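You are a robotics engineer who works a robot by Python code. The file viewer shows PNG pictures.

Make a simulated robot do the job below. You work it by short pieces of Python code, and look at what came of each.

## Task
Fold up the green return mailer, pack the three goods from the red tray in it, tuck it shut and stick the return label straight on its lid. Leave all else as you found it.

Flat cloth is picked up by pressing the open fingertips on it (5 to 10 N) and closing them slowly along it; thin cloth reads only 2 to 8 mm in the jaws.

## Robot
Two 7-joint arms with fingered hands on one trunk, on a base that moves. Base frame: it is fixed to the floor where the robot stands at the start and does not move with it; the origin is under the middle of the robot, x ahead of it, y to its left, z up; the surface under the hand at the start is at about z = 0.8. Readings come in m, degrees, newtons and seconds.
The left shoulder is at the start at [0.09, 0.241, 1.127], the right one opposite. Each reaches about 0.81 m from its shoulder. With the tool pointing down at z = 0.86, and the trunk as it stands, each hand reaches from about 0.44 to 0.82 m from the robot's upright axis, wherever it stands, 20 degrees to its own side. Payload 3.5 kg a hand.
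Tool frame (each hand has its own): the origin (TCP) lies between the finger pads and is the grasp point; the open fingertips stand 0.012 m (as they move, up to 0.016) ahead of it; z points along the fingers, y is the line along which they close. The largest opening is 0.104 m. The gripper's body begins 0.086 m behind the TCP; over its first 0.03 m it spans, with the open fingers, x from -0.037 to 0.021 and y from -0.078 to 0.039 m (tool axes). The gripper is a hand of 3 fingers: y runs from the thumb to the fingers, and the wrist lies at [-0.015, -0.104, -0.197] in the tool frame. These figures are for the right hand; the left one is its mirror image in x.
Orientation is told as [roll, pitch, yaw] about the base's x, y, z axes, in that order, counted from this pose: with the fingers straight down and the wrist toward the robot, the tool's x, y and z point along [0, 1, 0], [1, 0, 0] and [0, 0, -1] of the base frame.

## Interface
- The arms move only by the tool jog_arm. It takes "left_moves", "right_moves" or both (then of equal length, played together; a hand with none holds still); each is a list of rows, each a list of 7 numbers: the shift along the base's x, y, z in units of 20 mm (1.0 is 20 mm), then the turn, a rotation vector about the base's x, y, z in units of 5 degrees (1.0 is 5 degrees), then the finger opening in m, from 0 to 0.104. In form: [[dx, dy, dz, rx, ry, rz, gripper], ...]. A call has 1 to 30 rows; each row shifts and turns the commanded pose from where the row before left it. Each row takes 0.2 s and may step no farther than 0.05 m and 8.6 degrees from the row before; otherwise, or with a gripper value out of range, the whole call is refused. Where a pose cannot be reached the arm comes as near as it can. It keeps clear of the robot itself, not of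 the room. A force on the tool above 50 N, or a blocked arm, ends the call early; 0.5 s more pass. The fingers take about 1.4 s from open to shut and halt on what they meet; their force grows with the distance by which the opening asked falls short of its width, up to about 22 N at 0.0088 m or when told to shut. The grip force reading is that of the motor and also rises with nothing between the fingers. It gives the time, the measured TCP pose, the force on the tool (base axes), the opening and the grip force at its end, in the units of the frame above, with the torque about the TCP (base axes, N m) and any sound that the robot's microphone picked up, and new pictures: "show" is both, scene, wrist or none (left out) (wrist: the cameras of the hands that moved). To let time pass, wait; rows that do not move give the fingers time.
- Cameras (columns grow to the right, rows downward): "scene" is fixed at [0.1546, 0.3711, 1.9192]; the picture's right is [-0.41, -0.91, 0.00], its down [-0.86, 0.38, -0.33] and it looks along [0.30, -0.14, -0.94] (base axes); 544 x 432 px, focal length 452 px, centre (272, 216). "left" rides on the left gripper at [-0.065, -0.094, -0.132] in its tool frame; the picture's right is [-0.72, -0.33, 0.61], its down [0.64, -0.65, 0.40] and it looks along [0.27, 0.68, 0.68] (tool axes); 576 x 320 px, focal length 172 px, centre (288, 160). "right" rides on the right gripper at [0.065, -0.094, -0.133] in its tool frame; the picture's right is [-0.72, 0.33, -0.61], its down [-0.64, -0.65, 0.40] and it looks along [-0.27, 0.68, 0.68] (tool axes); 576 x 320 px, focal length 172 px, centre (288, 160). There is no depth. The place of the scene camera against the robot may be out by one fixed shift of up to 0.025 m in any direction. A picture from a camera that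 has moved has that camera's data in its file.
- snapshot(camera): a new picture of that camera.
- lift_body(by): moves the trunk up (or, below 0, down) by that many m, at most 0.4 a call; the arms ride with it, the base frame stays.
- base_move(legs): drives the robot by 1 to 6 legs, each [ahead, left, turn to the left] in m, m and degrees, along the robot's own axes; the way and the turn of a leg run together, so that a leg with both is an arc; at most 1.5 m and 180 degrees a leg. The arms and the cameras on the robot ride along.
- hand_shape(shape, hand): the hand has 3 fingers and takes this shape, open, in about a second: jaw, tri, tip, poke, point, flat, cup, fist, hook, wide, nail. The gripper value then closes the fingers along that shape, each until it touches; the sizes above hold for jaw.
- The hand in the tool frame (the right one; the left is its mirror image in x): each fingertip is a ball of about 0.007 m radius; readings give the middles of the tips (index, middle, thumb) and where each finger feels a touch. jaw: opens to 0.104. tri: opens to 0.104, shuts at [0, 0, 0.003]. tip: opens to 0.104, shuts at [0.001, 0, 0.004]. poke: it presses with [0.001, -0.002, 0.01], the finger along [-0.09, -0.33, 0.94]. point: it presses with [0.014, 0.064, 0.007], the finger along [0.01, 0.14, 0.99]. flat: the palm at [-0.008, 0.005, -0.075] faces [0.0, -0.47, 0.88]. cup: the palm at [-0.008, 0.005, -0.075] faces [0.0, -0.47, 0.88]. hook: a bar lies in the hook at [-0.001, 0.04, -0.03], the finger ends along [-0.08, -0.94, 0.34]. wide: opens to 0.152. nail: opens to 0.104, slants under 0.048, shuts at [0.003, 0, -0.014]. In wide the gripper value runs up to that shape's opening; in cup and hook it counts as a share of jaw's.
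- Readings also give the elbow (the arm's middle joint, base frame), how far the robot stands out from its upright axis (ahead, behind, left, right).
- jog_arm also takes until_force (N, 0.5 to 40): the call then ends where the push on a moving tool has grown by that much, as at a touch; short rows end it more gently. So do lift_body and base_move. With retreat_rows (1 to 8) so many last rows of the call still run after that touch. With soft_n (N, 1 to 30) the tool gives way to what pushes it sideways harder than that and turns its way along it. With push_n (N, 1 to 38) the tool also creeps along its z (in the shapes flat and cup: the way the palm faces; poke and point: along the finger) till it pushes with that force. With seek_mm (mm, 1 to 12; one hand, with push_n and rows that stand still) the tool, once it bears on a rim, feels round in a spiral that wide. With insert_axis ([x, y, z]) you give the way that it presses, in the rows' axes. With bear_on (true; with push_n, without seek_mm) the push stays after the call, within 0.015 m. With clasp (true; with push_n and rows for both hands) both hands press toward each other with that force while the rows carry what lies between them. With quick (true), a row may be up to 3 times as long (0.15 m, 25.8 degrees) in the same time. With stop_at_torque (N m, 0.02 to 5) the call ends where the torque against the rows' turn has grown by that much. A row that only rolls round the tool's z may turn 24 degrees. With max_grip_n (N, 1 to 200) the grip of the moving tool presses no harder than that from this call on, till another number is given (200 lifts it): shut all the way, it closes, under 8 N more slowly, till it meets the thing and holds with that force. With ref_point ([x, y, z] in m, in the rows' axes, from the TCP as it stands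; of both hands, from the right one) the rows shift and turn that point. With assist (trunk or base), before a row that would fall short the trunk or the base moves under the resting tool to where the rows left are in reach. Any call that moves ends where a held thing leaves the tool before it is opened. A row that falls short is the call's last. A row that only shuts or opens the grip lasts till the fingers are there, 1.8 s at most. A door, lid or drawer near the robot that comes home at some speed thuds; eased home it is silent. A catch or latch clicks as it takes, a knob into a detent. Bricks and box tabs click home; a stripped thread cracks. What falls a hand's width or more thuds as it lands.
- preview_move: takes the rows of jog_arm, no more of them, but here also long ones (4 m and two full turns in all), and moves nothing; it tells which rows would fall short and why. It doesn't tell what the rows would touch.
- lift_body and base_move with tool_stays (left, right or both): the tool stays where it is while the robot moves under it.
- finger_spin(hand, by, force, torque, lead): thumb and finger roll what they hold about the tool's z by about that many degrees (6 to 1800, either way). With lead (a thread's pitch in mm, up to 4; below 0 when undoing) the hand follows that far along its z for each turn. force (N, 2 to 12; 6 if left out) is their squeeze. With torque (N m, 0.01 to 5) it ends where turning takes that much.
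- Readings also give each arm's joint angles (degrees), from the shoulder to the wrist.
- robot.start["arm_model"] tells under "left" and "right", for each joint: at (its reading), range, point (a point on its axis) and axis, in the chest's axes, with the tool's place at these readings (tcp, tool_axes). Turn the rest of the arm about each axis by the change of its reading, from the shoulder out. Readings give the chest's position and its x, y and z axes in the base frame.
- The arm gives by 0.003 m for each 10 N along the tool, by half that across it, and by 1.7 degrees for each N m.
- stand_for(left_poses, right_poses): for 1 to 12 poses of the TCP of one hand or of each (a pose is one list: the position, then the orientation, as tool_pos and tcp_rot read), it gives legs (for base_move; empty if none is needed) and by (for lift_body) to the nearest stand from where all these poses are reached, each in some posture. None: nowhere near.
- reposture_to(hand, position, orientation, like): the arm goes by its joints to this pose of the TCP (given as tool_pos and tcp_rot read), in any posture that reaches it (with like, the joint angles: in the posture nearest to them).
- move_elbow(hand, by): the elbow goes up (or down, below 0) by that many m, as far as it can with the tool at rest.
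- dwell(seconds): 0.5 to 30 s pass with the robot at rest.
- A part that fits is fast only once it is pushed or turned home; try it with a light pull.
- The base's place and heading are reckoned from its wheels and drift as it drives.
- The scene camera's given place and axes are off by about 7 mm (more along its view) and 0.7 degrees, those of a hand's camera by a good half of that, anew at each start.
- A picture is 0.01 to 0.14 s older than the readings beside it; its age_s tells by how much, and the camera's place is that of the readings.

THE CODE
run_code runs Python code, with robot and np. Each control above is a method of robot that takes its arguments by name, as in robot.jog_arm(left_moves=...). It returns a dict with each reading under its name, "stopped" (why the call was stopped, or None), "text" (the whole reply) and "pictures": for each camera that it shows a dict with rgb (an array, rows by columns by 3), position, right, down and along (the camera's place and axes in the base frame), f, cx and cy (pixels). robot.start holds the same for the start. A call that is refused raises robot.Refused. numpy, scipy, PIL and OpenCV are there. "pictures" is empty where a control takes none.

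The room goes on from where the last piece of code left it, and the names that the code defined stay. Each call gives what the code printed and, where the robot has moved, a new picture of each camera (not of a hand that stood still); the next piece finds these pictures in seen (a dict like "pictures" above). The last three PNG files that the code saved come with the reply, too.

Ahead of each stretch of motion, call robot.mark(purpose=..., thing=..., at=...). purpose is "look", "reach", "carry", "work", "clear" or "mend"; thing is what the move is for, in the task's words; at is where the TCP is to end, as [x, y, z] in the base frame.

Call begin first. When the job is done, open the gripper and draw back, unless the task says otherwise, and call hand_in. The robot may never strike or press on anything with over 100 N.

Request:
begin()

```text
The code runs in /workdir/runs/start0.
clock: 0.0
left_tool_pos: [0.3848, 0.362, 1.0541]
left_tcp_rot: [0.0, 0.0, 0.0]
left_contact_force: [0.5, -0.6, 0.2]
left_torque: [-0.02, 0.0, -0.02]
left_gripper_width: 0.1037
left_gripper_force: 0.0
left_shape: jaw
left_fingertips: [[-0.0067, 0.058, 0.0029], [0.0118, 0.0588, 0.004], [-0.0002, -0.0588, 0.0018]]
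left_joint angles: [28.6, 75.3, 23.3, 137.4, 82.7, -102.2, 41.2]
left_elbow: [0.1375, 0.5359, 1.0732]
right_tool_pos: [0.5193, -0.0036, 1.0963]
right_tcp_rot: [0.0, 0.0, 0.0]
right_contact_force: [-0.7, -0.5, -0.9]
right_torque: [0.03, -0.01, 0.04]
right_gripper_width: 0.1037
right_gripper_force: 0.0
right_shape: jaw
right_fingertips: [[0.0056, 0.0576, 0.0025], [-0.011, 0.0595, 0.0036], [-0.0005, -0.0591, 0.0015]]
right_joint angles: [104.5, 8.7, -61.4, 97.0, 56.8, -112.9, 72.8]
right_elbow: [0.3893, -0.2612, 1.157]
trunk travel left (down, up): [-0.225, 0.529]
robot x, y, heading: [-0.0015, -0.0008, 0.0]
stands out: [0.595, 0.24, 0.608, 0.324]
chest position: [0.0698, 0.0008, 1.1305]
chest axes: [[0.9807, 0.0, -0.1953], [0.0, 1.0, 0.0], [0.1953, 0.0, 0.9807]]
at 0 s; pictures: scene, right, left
```

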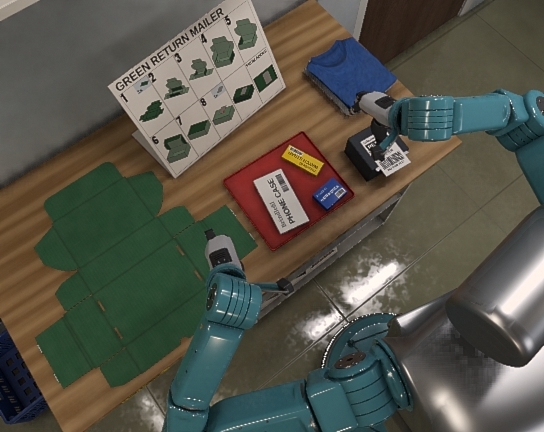

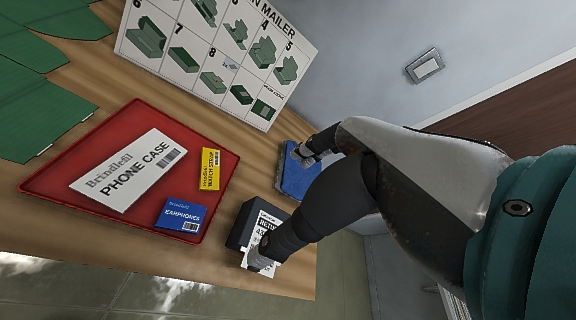

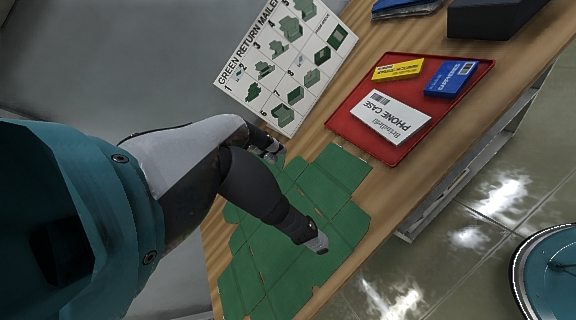

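```python
from PIL import Image
import cv2, os
print(robot.start.keys())
P=robot.start['pictures']
for k,p in P.items():
    print(k,{a:(np.round(b,4) if a!='rgb' else b.shape) for a,b in p.items()})
def up(rgb,box,s,name):
    x0,y0,x1,y1=box
    im=cv2.resize(rgb[y0:y1,x0:x1],None,fx=s,fy=s,interpolation=cv2.INTER_CUBIC)
    Image.fromarray(im).save(name)
up(P['scene']['rgb'],(100,0,300,190),6,'a.png')
up(P['scene']['rgb'],(20,140,280,400),5,'b.png')
up(P['scene']['rgb'],(210,20,440,260),5,'c.png')
print(robot.start['arm_model'])
```

```text
dict_keys(['stopped', 'text', 'clock', 'left_tool_pos', 'left_tcp_rot', 'left_contact_force', 'left_torque', 'left_gripper_width', 'left_gripper_force', 'left_shape', 'left_fingertips', 'left_joint angles', 'left_elbow', 'right_tool_pos', 'right_tcp_rot', 'right_contact_force', 'right_torque', 'right_gripper_width', 'right_gripper_force', 'right_shape', 'right_fingertips', 'right_joint angles', 'right_elbow', 'trunk travel left (down, up)', 'robot x, y, heading', 'stands out', 'chest position', 'chest axes', 'pictures', 'arm_model'])
scene {'position': array([0.1546, 0.3711, 1.9192]), 'right': array([-0.4075, -0.9132,  0.    ]), 'down': array([-0.8614,  0.3844, -0.332 ]), 'along': array([ 0.3032, -0.1353, -0.9433]), 'f': np.float64(451.9), 'cx': np.float64(272.0), 'cy': np.float64(216.0), 'age_s': np.float64(0.1), 'rgb': (432, 544, 3)}
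right {'position': array([0.4256, 0.0635, 1.2285]), 'right': array([ 0.3275, -0.7175,  0.6148]), 'down': array([-0.6532, -0.6421, -0.4014]), 'along': array([ 0.6827, -0.2702, -0.6789]), 'f': np.float64(171.8), 'cx': np.float64(288.0), 'cy': np.float64(160.0), 'age_s': np.float64(0.093), 'rgb': (320, 576, 3)}
left {'position': array([0.2921, 0.2964, 1.186 ]), 'right': array([-0.3256, -0.719 , -0.6141]), 'down': array([-0.6534,  0.6405, -0.4035]), 'along': array([ 0.6834,  0.2699, -0.6783]), 'f': np.float64(171.8), 'cx': np.float64(288.0), 'cy': np.float64(160.0), 'age_s': np.float64(0.099), 'rgb': (320, 576, 3)}
{'left': {'at': [28.59, 75.32, 23.34, 137.37, 82.75, -102.15, 41.19], 'range': [[-66.0, 170.0], [-23.0, 147.0], [-147.0, 147.0], [2.0, 144.0], [-164.0, 164.0], [-115.0, 115.0], [-172.0, 172.0]], 'point': [[0.02, 0.1735, 0.0], [0.02, 0.2405, 0.0], [0.031, 0.328, -0.0201], [0.0745, 0.5352, -0.0448], [0.1196, 0.4988, 0.0287], [0.1826, 0.3769, 0.1591], [0.2236, 0.3769, 0.1225]], 'axis': [[0.0, -1.0, 0.0], [0.8781, 0.0, 0.4785], [-0.1212, -0.9674, 0.2225], [0.7729, -0.2326, -0.5904], [-0.3327, 0.6438, -0.6891], [-0.4385, -0.7526, -0.4913], [-0.7462, 0.0001, 0.6657]], 'slides': [False, False, False, False, False, False, False], 'tcp': [0.3235, 0.3618, -0.0139], 'tool_axes': [[0.0, 1.0, -0.0001], [0.9808, 0.0, 0.1953], [0.1953, -0.0001, -0.9808]]}, 'right': {'at': [104.54, 8.75, -61.44, 97.01, 56.78, -112.86, 72.75], 'range': [[-66.0, 170.0], [-23.0, 147.0], [-147.0, 147.0], [2.0, 144.0], [-164.0, 164.0], [-115.0, 115.0], [-172.0, 172.0]], 'point': [[0.02, -0.1735, 0.0], [0.02, -0.2405, 0.0], [0.1066, -0.2543, 0.0224], [0.3088, -0.2614, 0.0891], [0.3265, -0.1843, 0.1391], [0.3062, -0.0177, 0.2266], [0.3472, -0.0177, 0.19]], 'axis': [[0.0, -1.0, 0.0], [0.251, 0.0, -0.968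], [0.9567, -0.152, 0.2481], [-0.2908, -0.4725, 0.8319], [-0.1076, 0.8802, 0.4623], [0.636, -0.2965, 0.7125], [0.746, -0.0003, -0.666]], 'slides': [False, False, False, False, False, False, False], 'tcp': [0.4471, -0.0027, 0.0535], 'tool_axes': [[0.0002, 1.0, -0.0002], [0.9808, -0.0002, 0.195], [0.195, -0.0003, -0.9808]]}}
at 0 s; pictures: a.png, b.png, c.png
```

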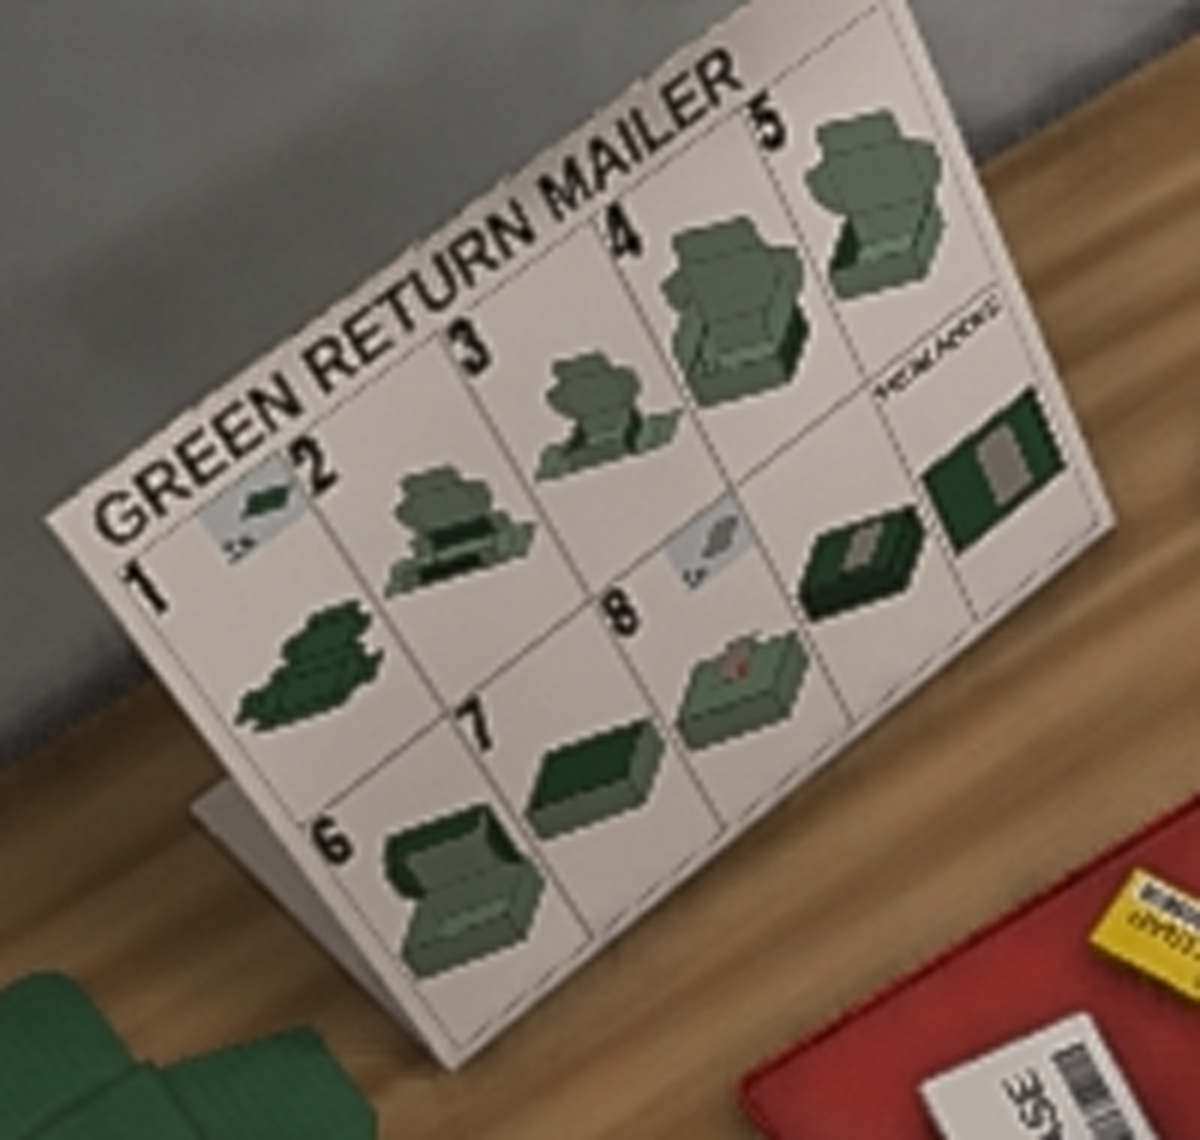

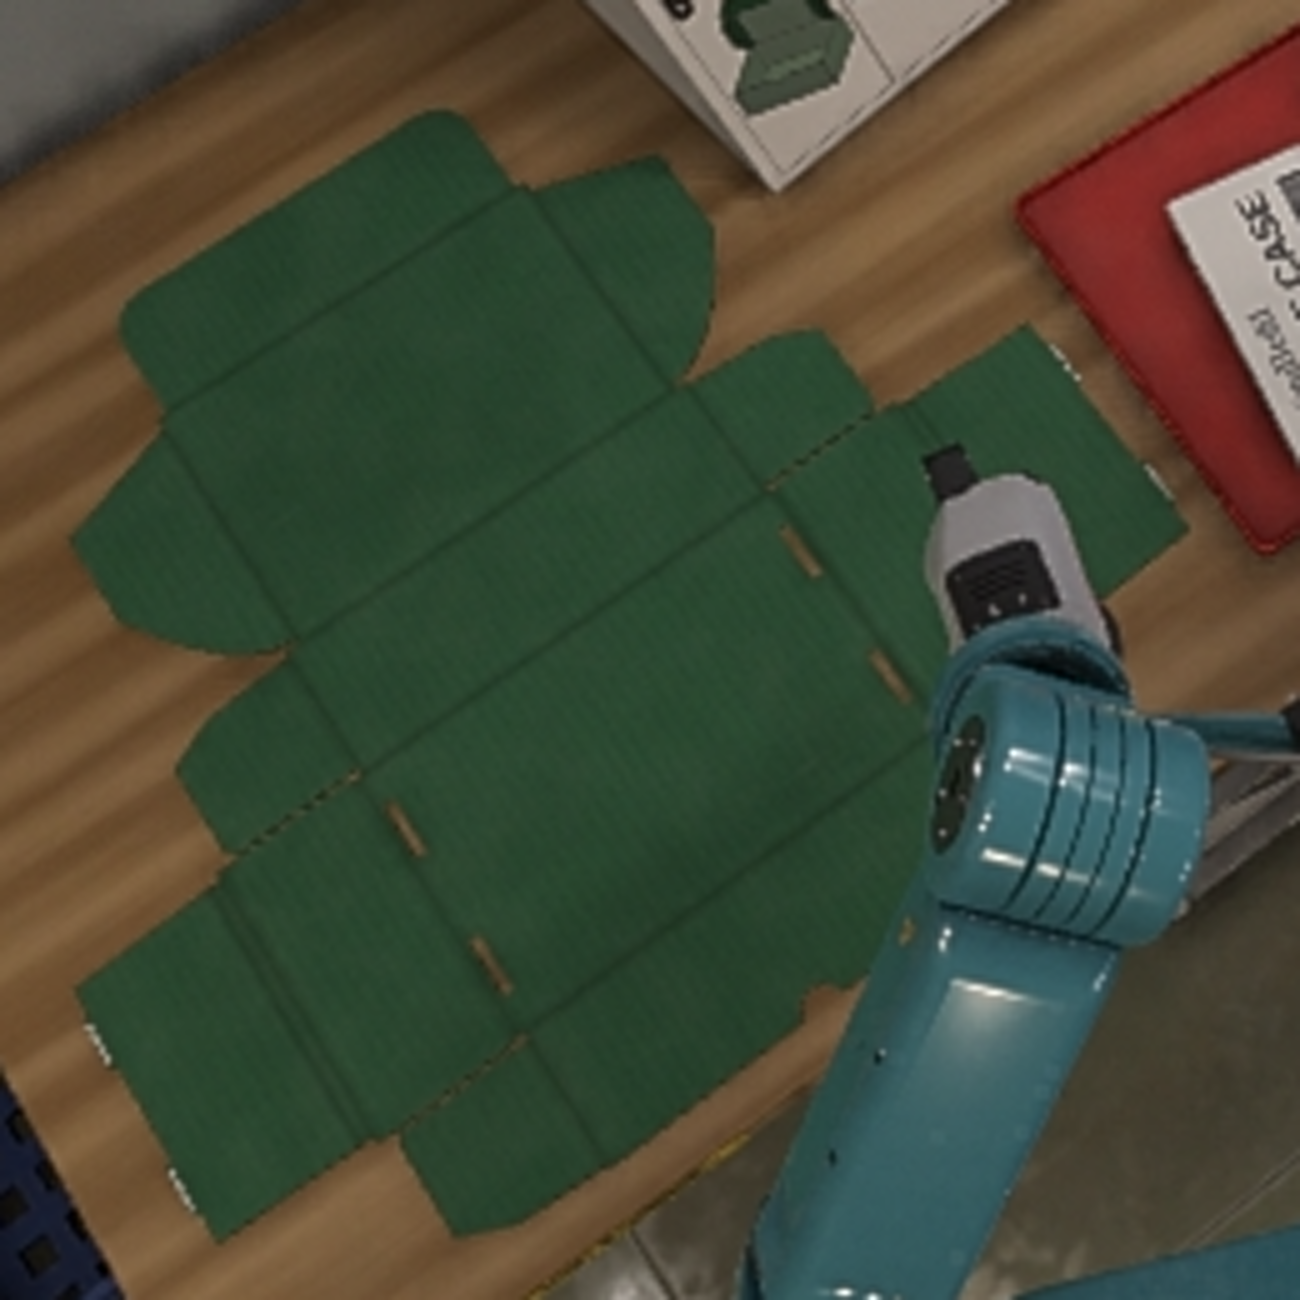

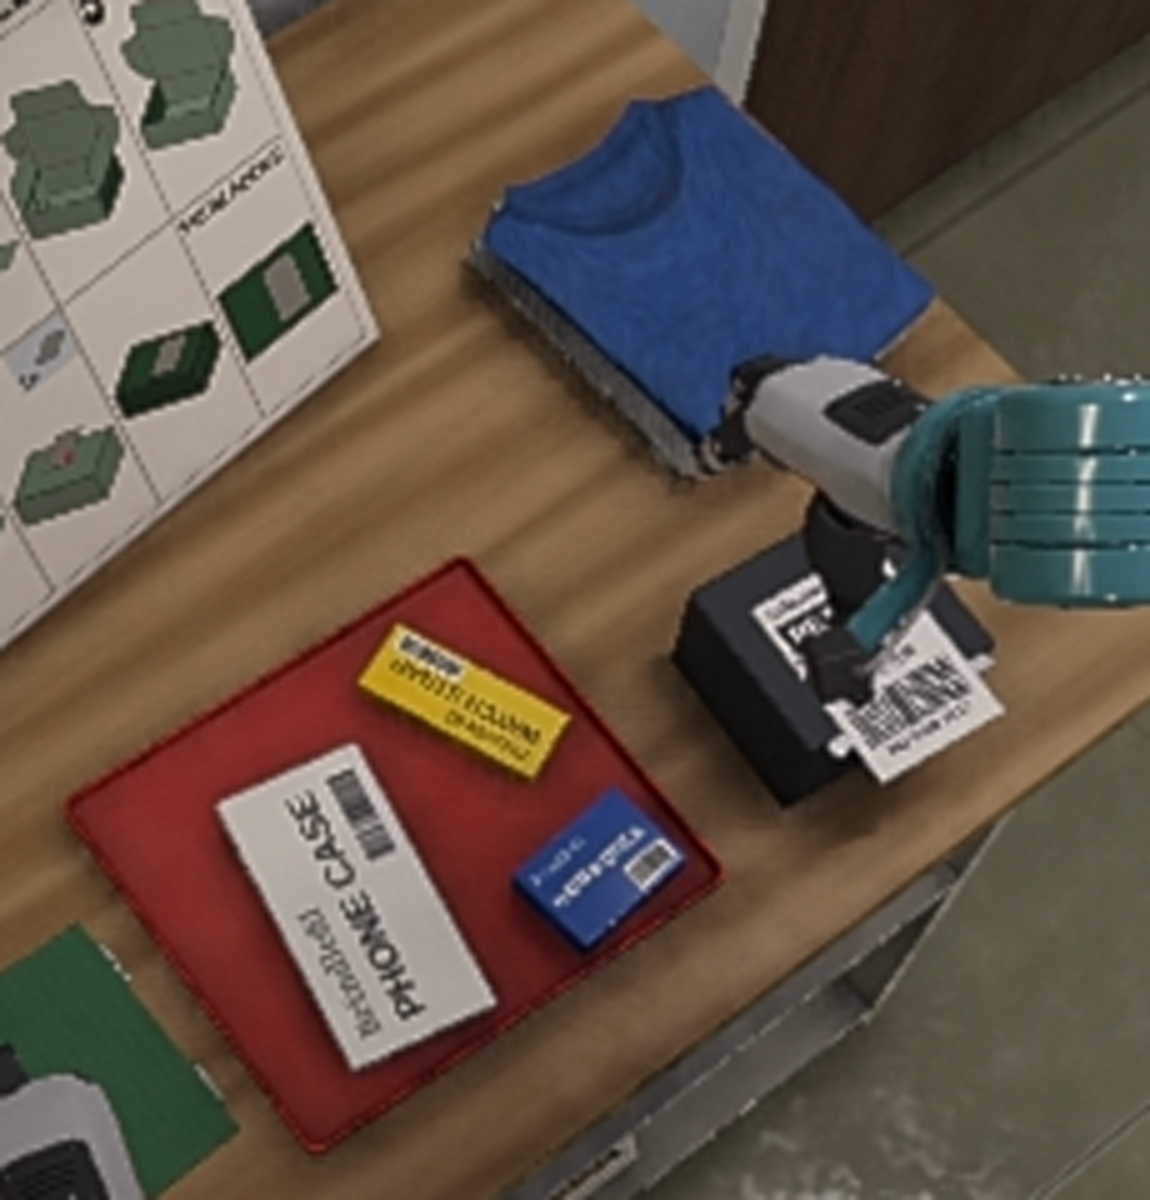

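```python
def proj(p,X):
    X=np.asarray(X,float); d=X-np.array(p['position'])
    z=d@np.array(p['along'])
    return np.stack([p['cx']+p['f']*(d@np.array(p['right']))/z, p['cy']+p['f']*(d@np.array(p['down']))/z],-1)
def ray(p,u,v):
    d=np.array(p['along'])+np.array(p['right'])*(u-p['cx'])/p['f']+np.array(p['down'])*(v-p['cy'])/p['f']
    return np.array(p['position']),d/np.linalg.norm(d)
def bp(p,u,v,z):
    o,d=ray(p,u,v); return o+d*(z-o[2])/d[2]
def tri(obs):
    A=np.zeros((3,3));b=np.zeros(3)
    for p,u,v in obs:
        o,d=ray(p,u,v);M=np.eye(3)-np.outer(d,d);A+=M;b+=M@o
    X=np.linalg.solve(A,b)
    return X,[np.round(proj(p,X)-np.array([u,v]),1) for p,u,v in obs]
def top(p,z,xr,yr,res=0.001,name=None,grid=0.05,gain=1.0):
    # image: up = +x, left = +y
    xs=np.arange(xr[1],xr[0],-res); ys=np.arange(yr[1],yr[0],-res)
    X,Y=np.meshgrid(xs,ys,indexing='ij')
    W=np.stack([X,Y,np.full_like(X,z)],-1)
    uv=proj(p,W).astype(np.float32)
    bad=((W-np.array(p['position']))@np.array(p['along']))<=0
    uv[bad]=-100
    im=cv2.remap(p['rgb'],uv[...,0]-0.5,uv[...,1]-0.5,cv2.INTER_CUBIC)
    im=np.clip(im*gain,0,255).astype(np.uint8).copy()
    if grid:
        for x in np.arange(np.ceil(xr[0]/grid)*grid,xr[1],grid):
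            r=int(round((xr[1]-x)/res)); cv2.line(im,(0,r),(12,r),(255,255,0),1); cv2.putText(im,'%.2f'%x,(14,r+4),0,0.4,(255,255,0),1)
            for y in np.arange(np.ceil(yr[0]/grid)*grid,yr[1],grid):
                c=int(round((yr[1]-y)/res)); cv2.drawMarker(im,(c,r),(255,255,0),cv2.MARKER_CROSS,5,1)
        for y in np.arange(np.ceil(yr[0]/grid)*grid,yr[1],grid):
            c=int(round((yr[1]-y)/res)); cv2.putText(im,'%.2f'%y,(c-14,12),0,0.4,(255,255,0),1)
    if name: Image.fromarray(im).save(name)
    return im
top(P['scene'],0.8,(0.25,0.95),(-0.45,1.05),0.001,'a.png',gain=1.3)
top(P['left'],0.8,(0.25,0.95),(-0.45,1.05),0.001,'b.png',gain=1.3)
top(P['right'],0.8,(0.25,0.95),(-0.45,1.05),0.001,'c.png',gain=1.3)
```

```text
at 0 s; pictures: a.png, b.png, c.png
```

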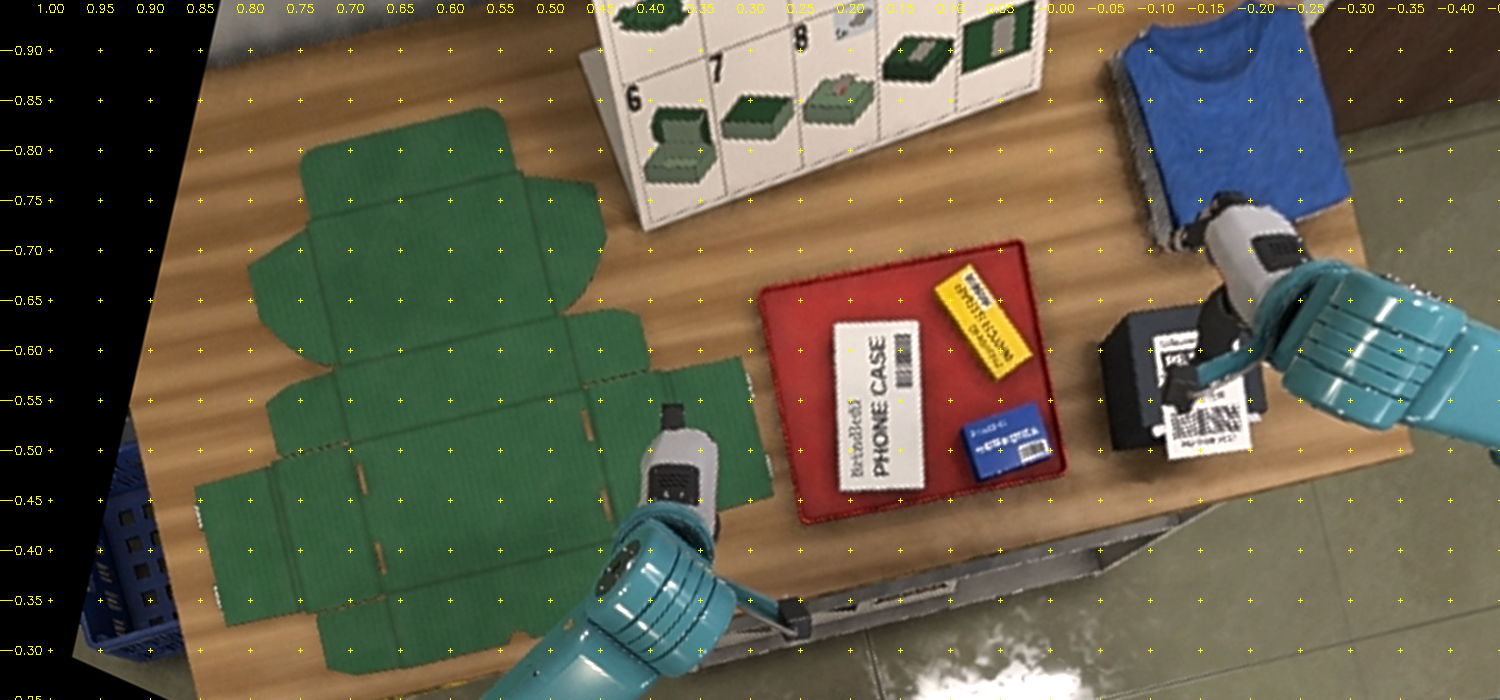

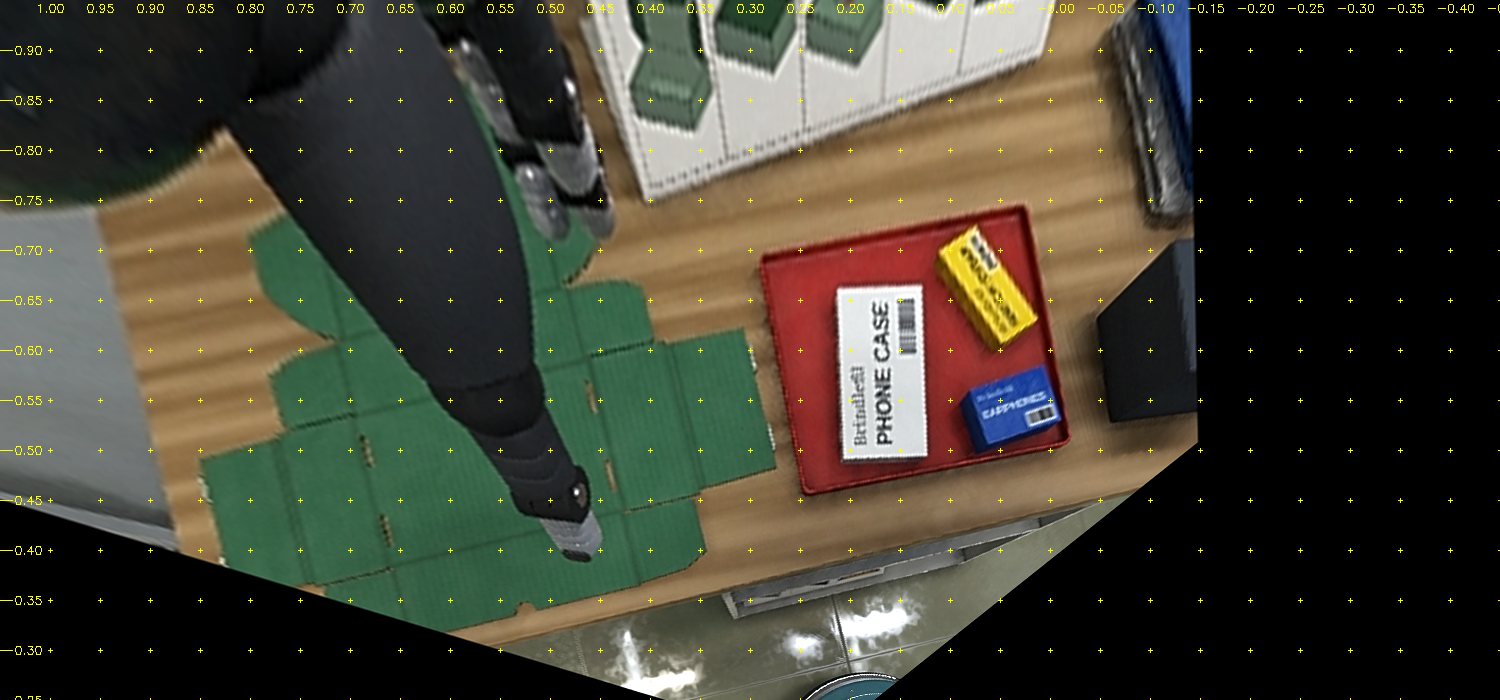

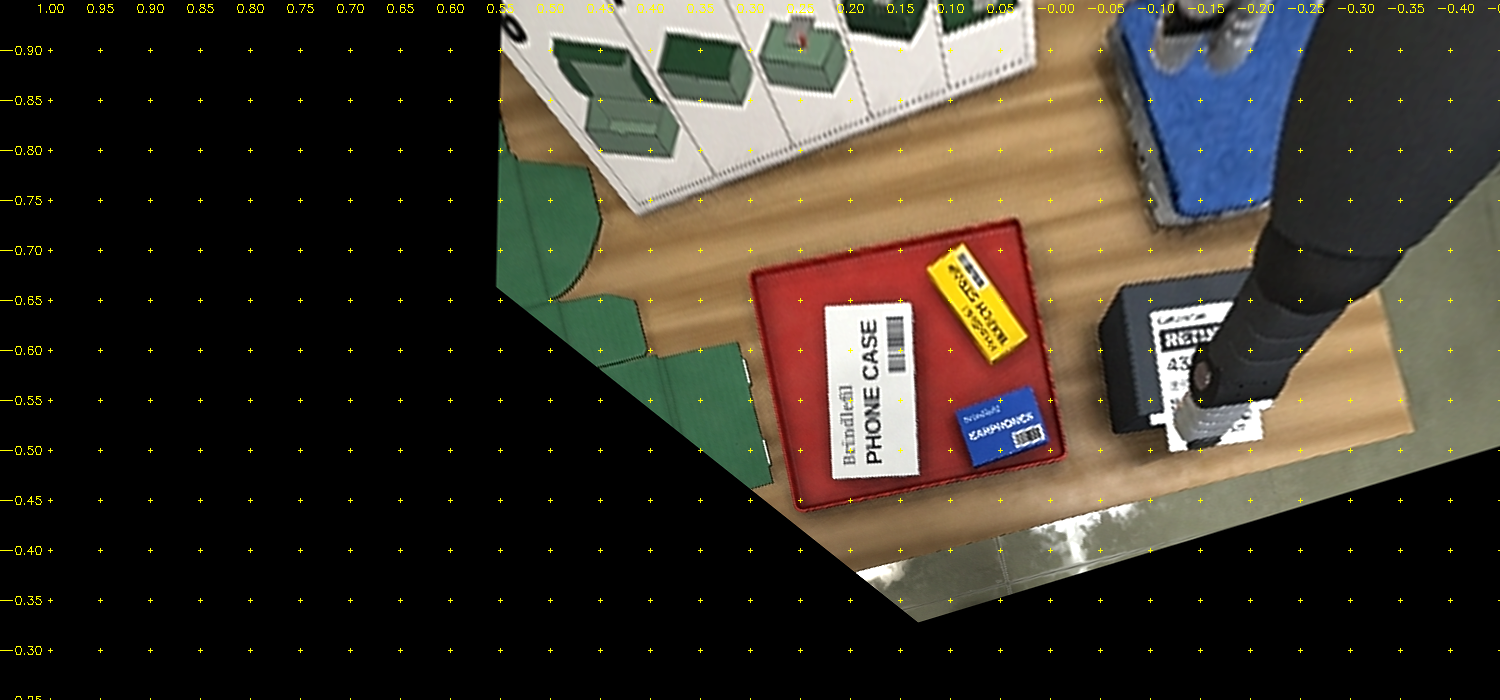

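```python
def snap(cam,n=6):
    ps=[robot.snapshot(camera=cam) for _ in range(n)]
    ps=[p['pictures'][cam] for p in ps]
    q=dict(ps[-1]); q['rgb']=np.clip(np.mean([p['rgb'].astype(float) for p in ps],0)+0.5,0,255).astype(np.uint8)
    return q
S0=snap('scene',10);L0=snap('left',10);R0=snap('right',10)
def warp(p,quad,size,name,gain=1.2):
    w,h=size
    M=cv2.getPerspectiveTransform(np.float32(quad),np.float32([[0,0],[w,0],[w,h],[0,h]]))
    im=cv2.warpPerspective(p['rgb'],M,(w,h),flags=cv2.INTER_LANCZOS4)
    Image.fromarray(np.clip(im*gain,0,255).astype(np.uint8)).save(name)
warp(S0,[(107,86),(246,-6),(286,87),(175,179)],(1600,900),'a.png')
up(R0['rgb'],(105,0,330,140),7,'b.png')
up(L0['rgb'],(205,0,360,145),8,'c.png')
print(robot.snapshot(camera='scene')['text'])
```

```text
taken
at 0 s; pictures: a.png, b.png, c.png
```

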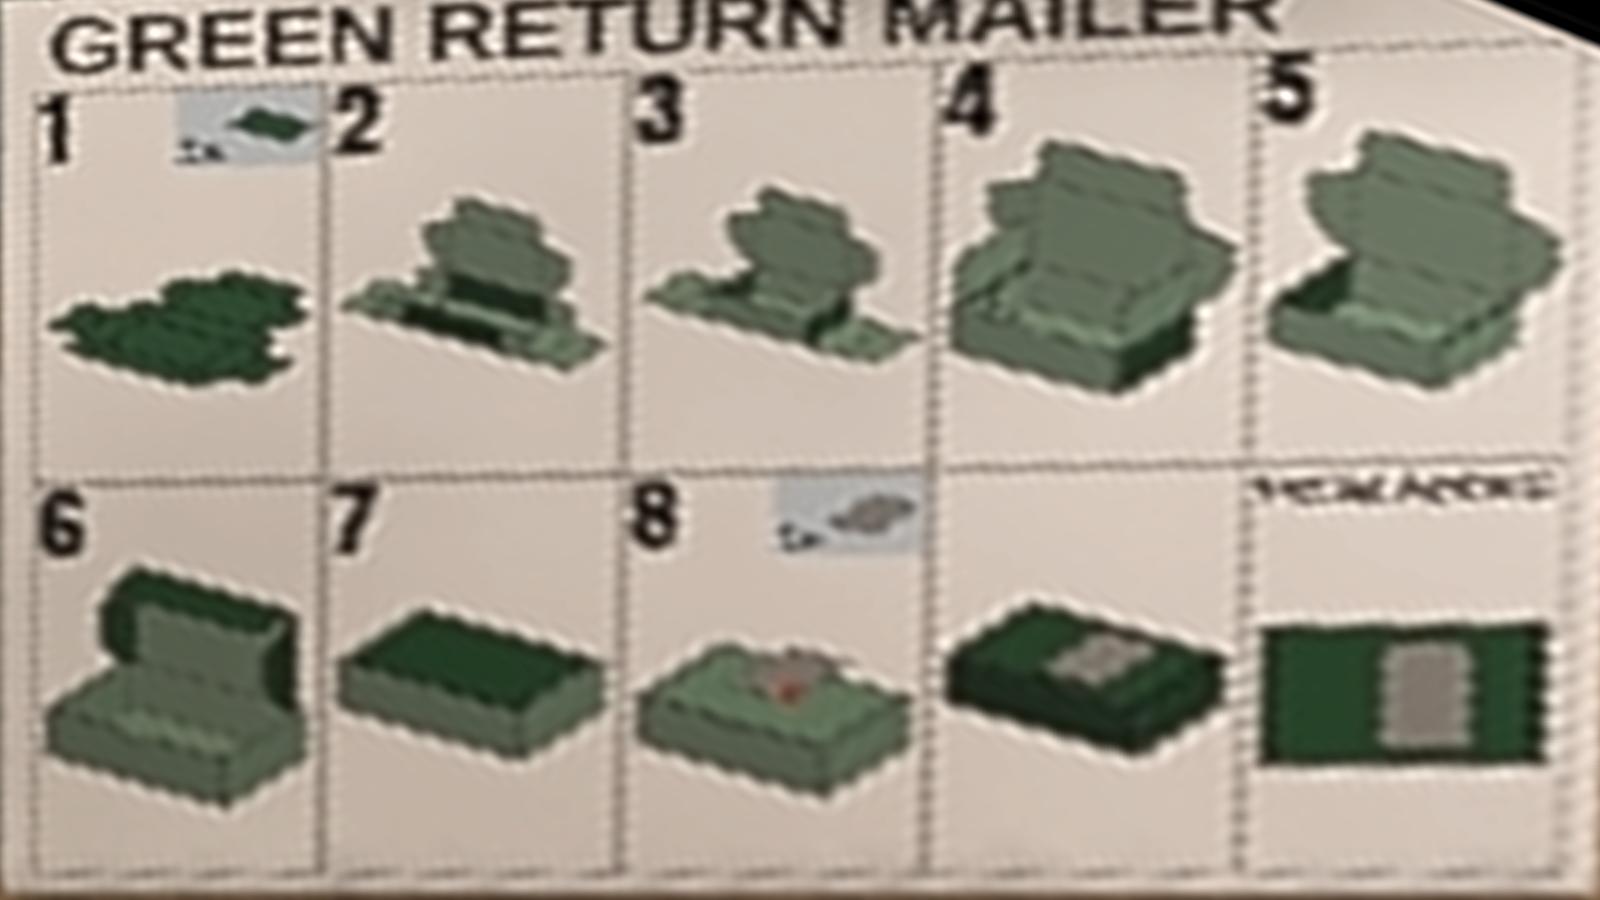

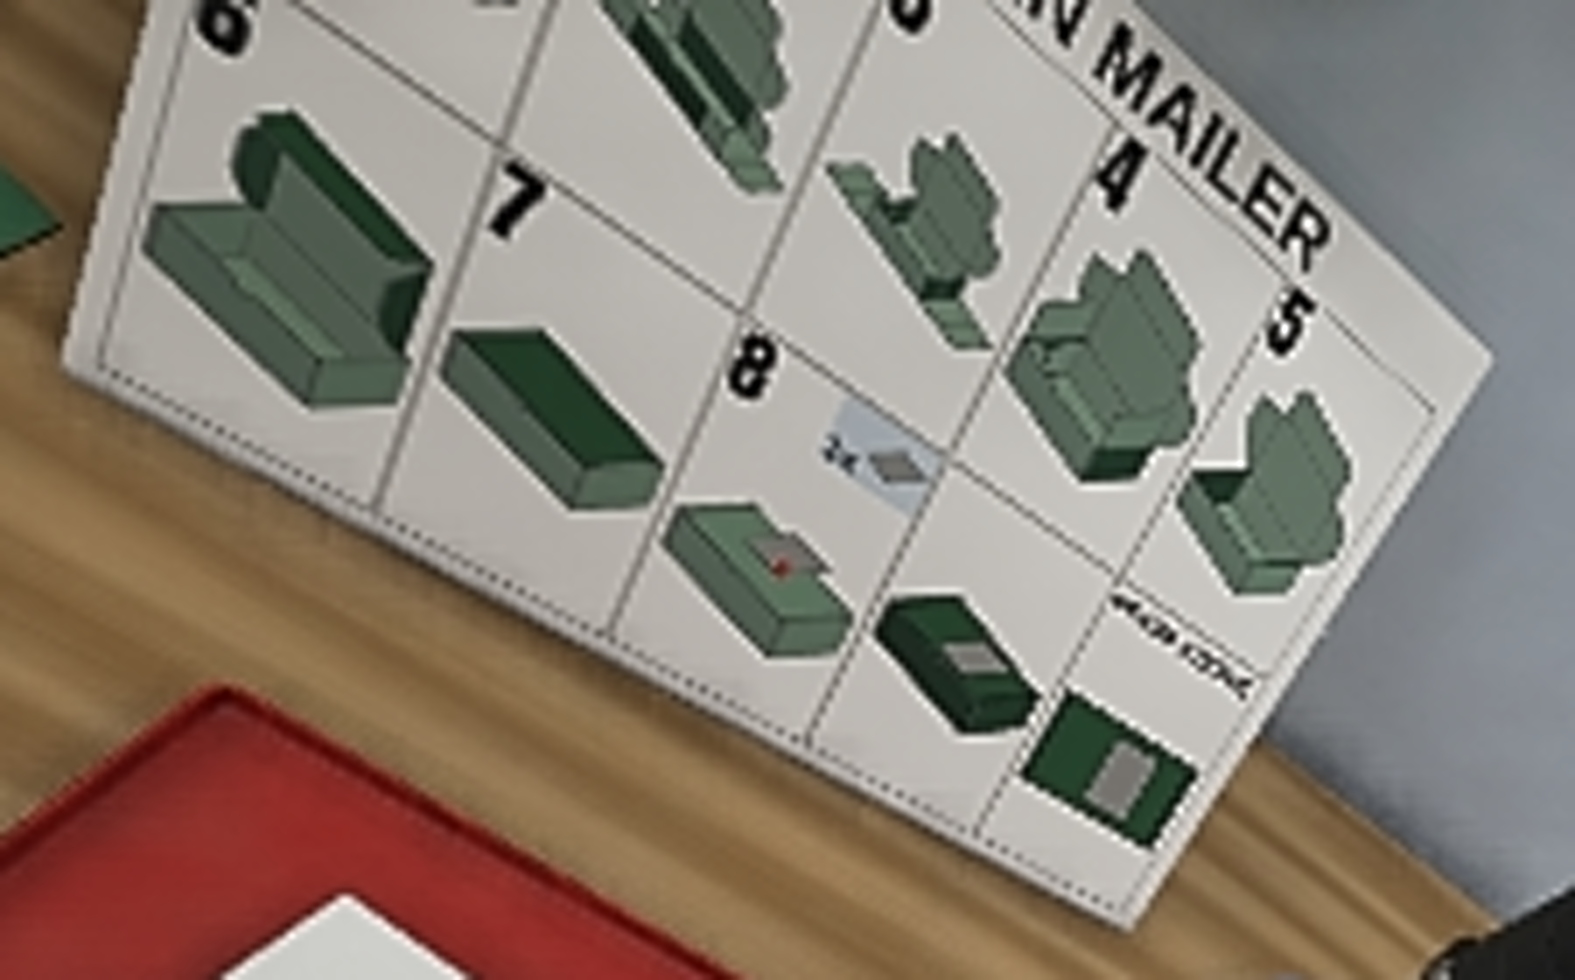

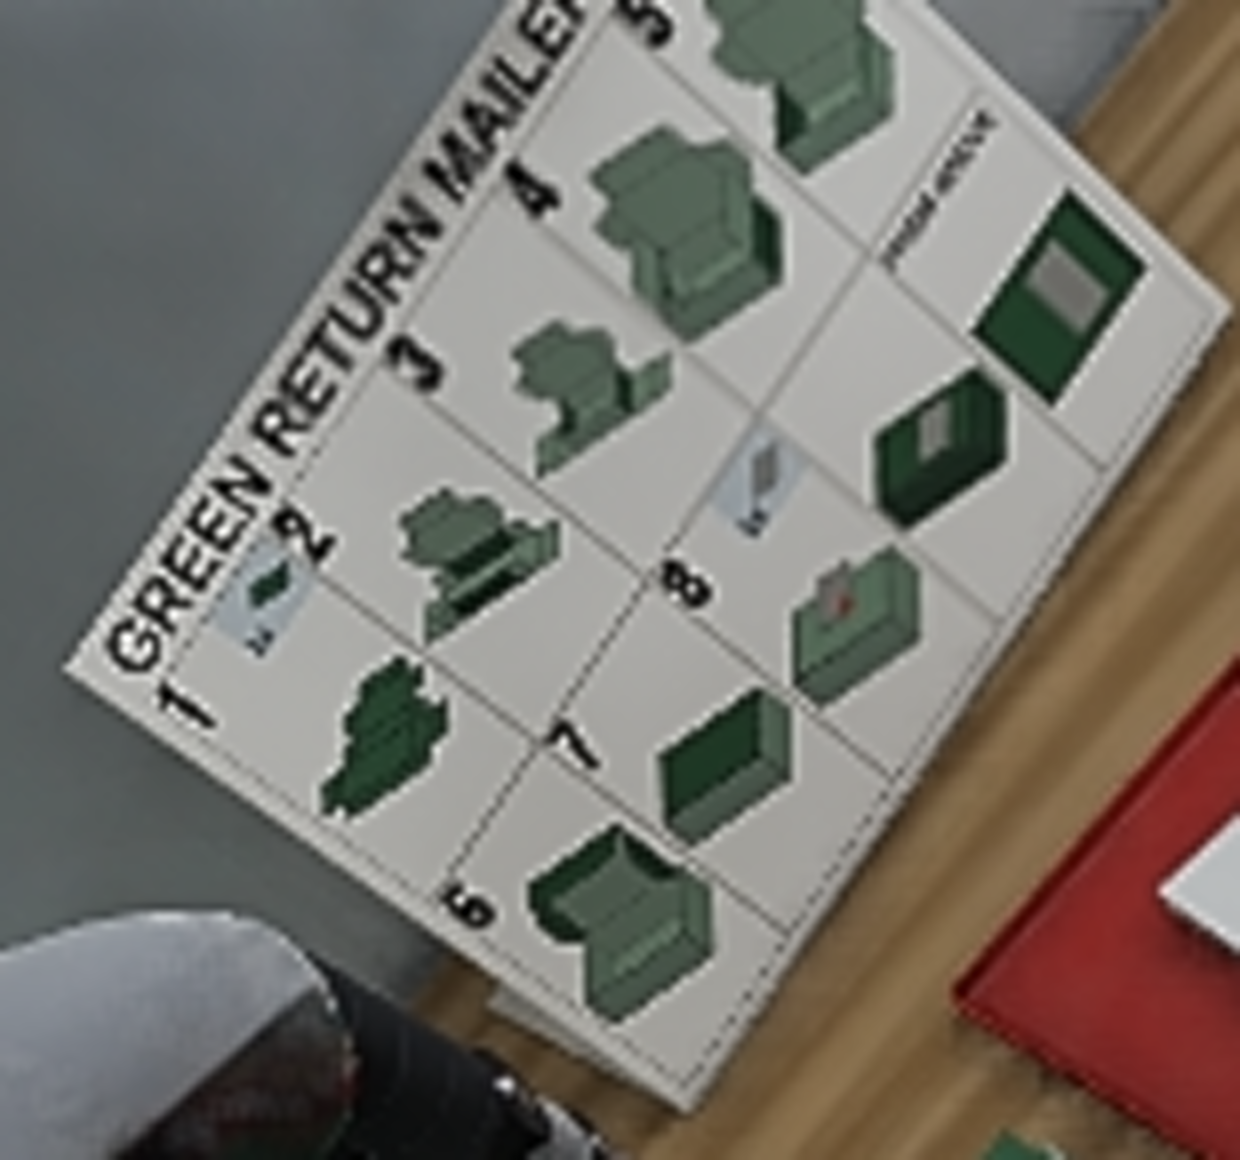

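```python
top(S0,0.8,(0.25,0.87),(0.25,0.89),0.0005,'a.png',gain=1.8)
up(L0['rgb'],(195,130,385,320),7,'b.png')
up(R0['rgb'],(0,0,150,180),7,'c.png')
```

```text
at 0 s; pictures: a.png, b.png, c.png
```

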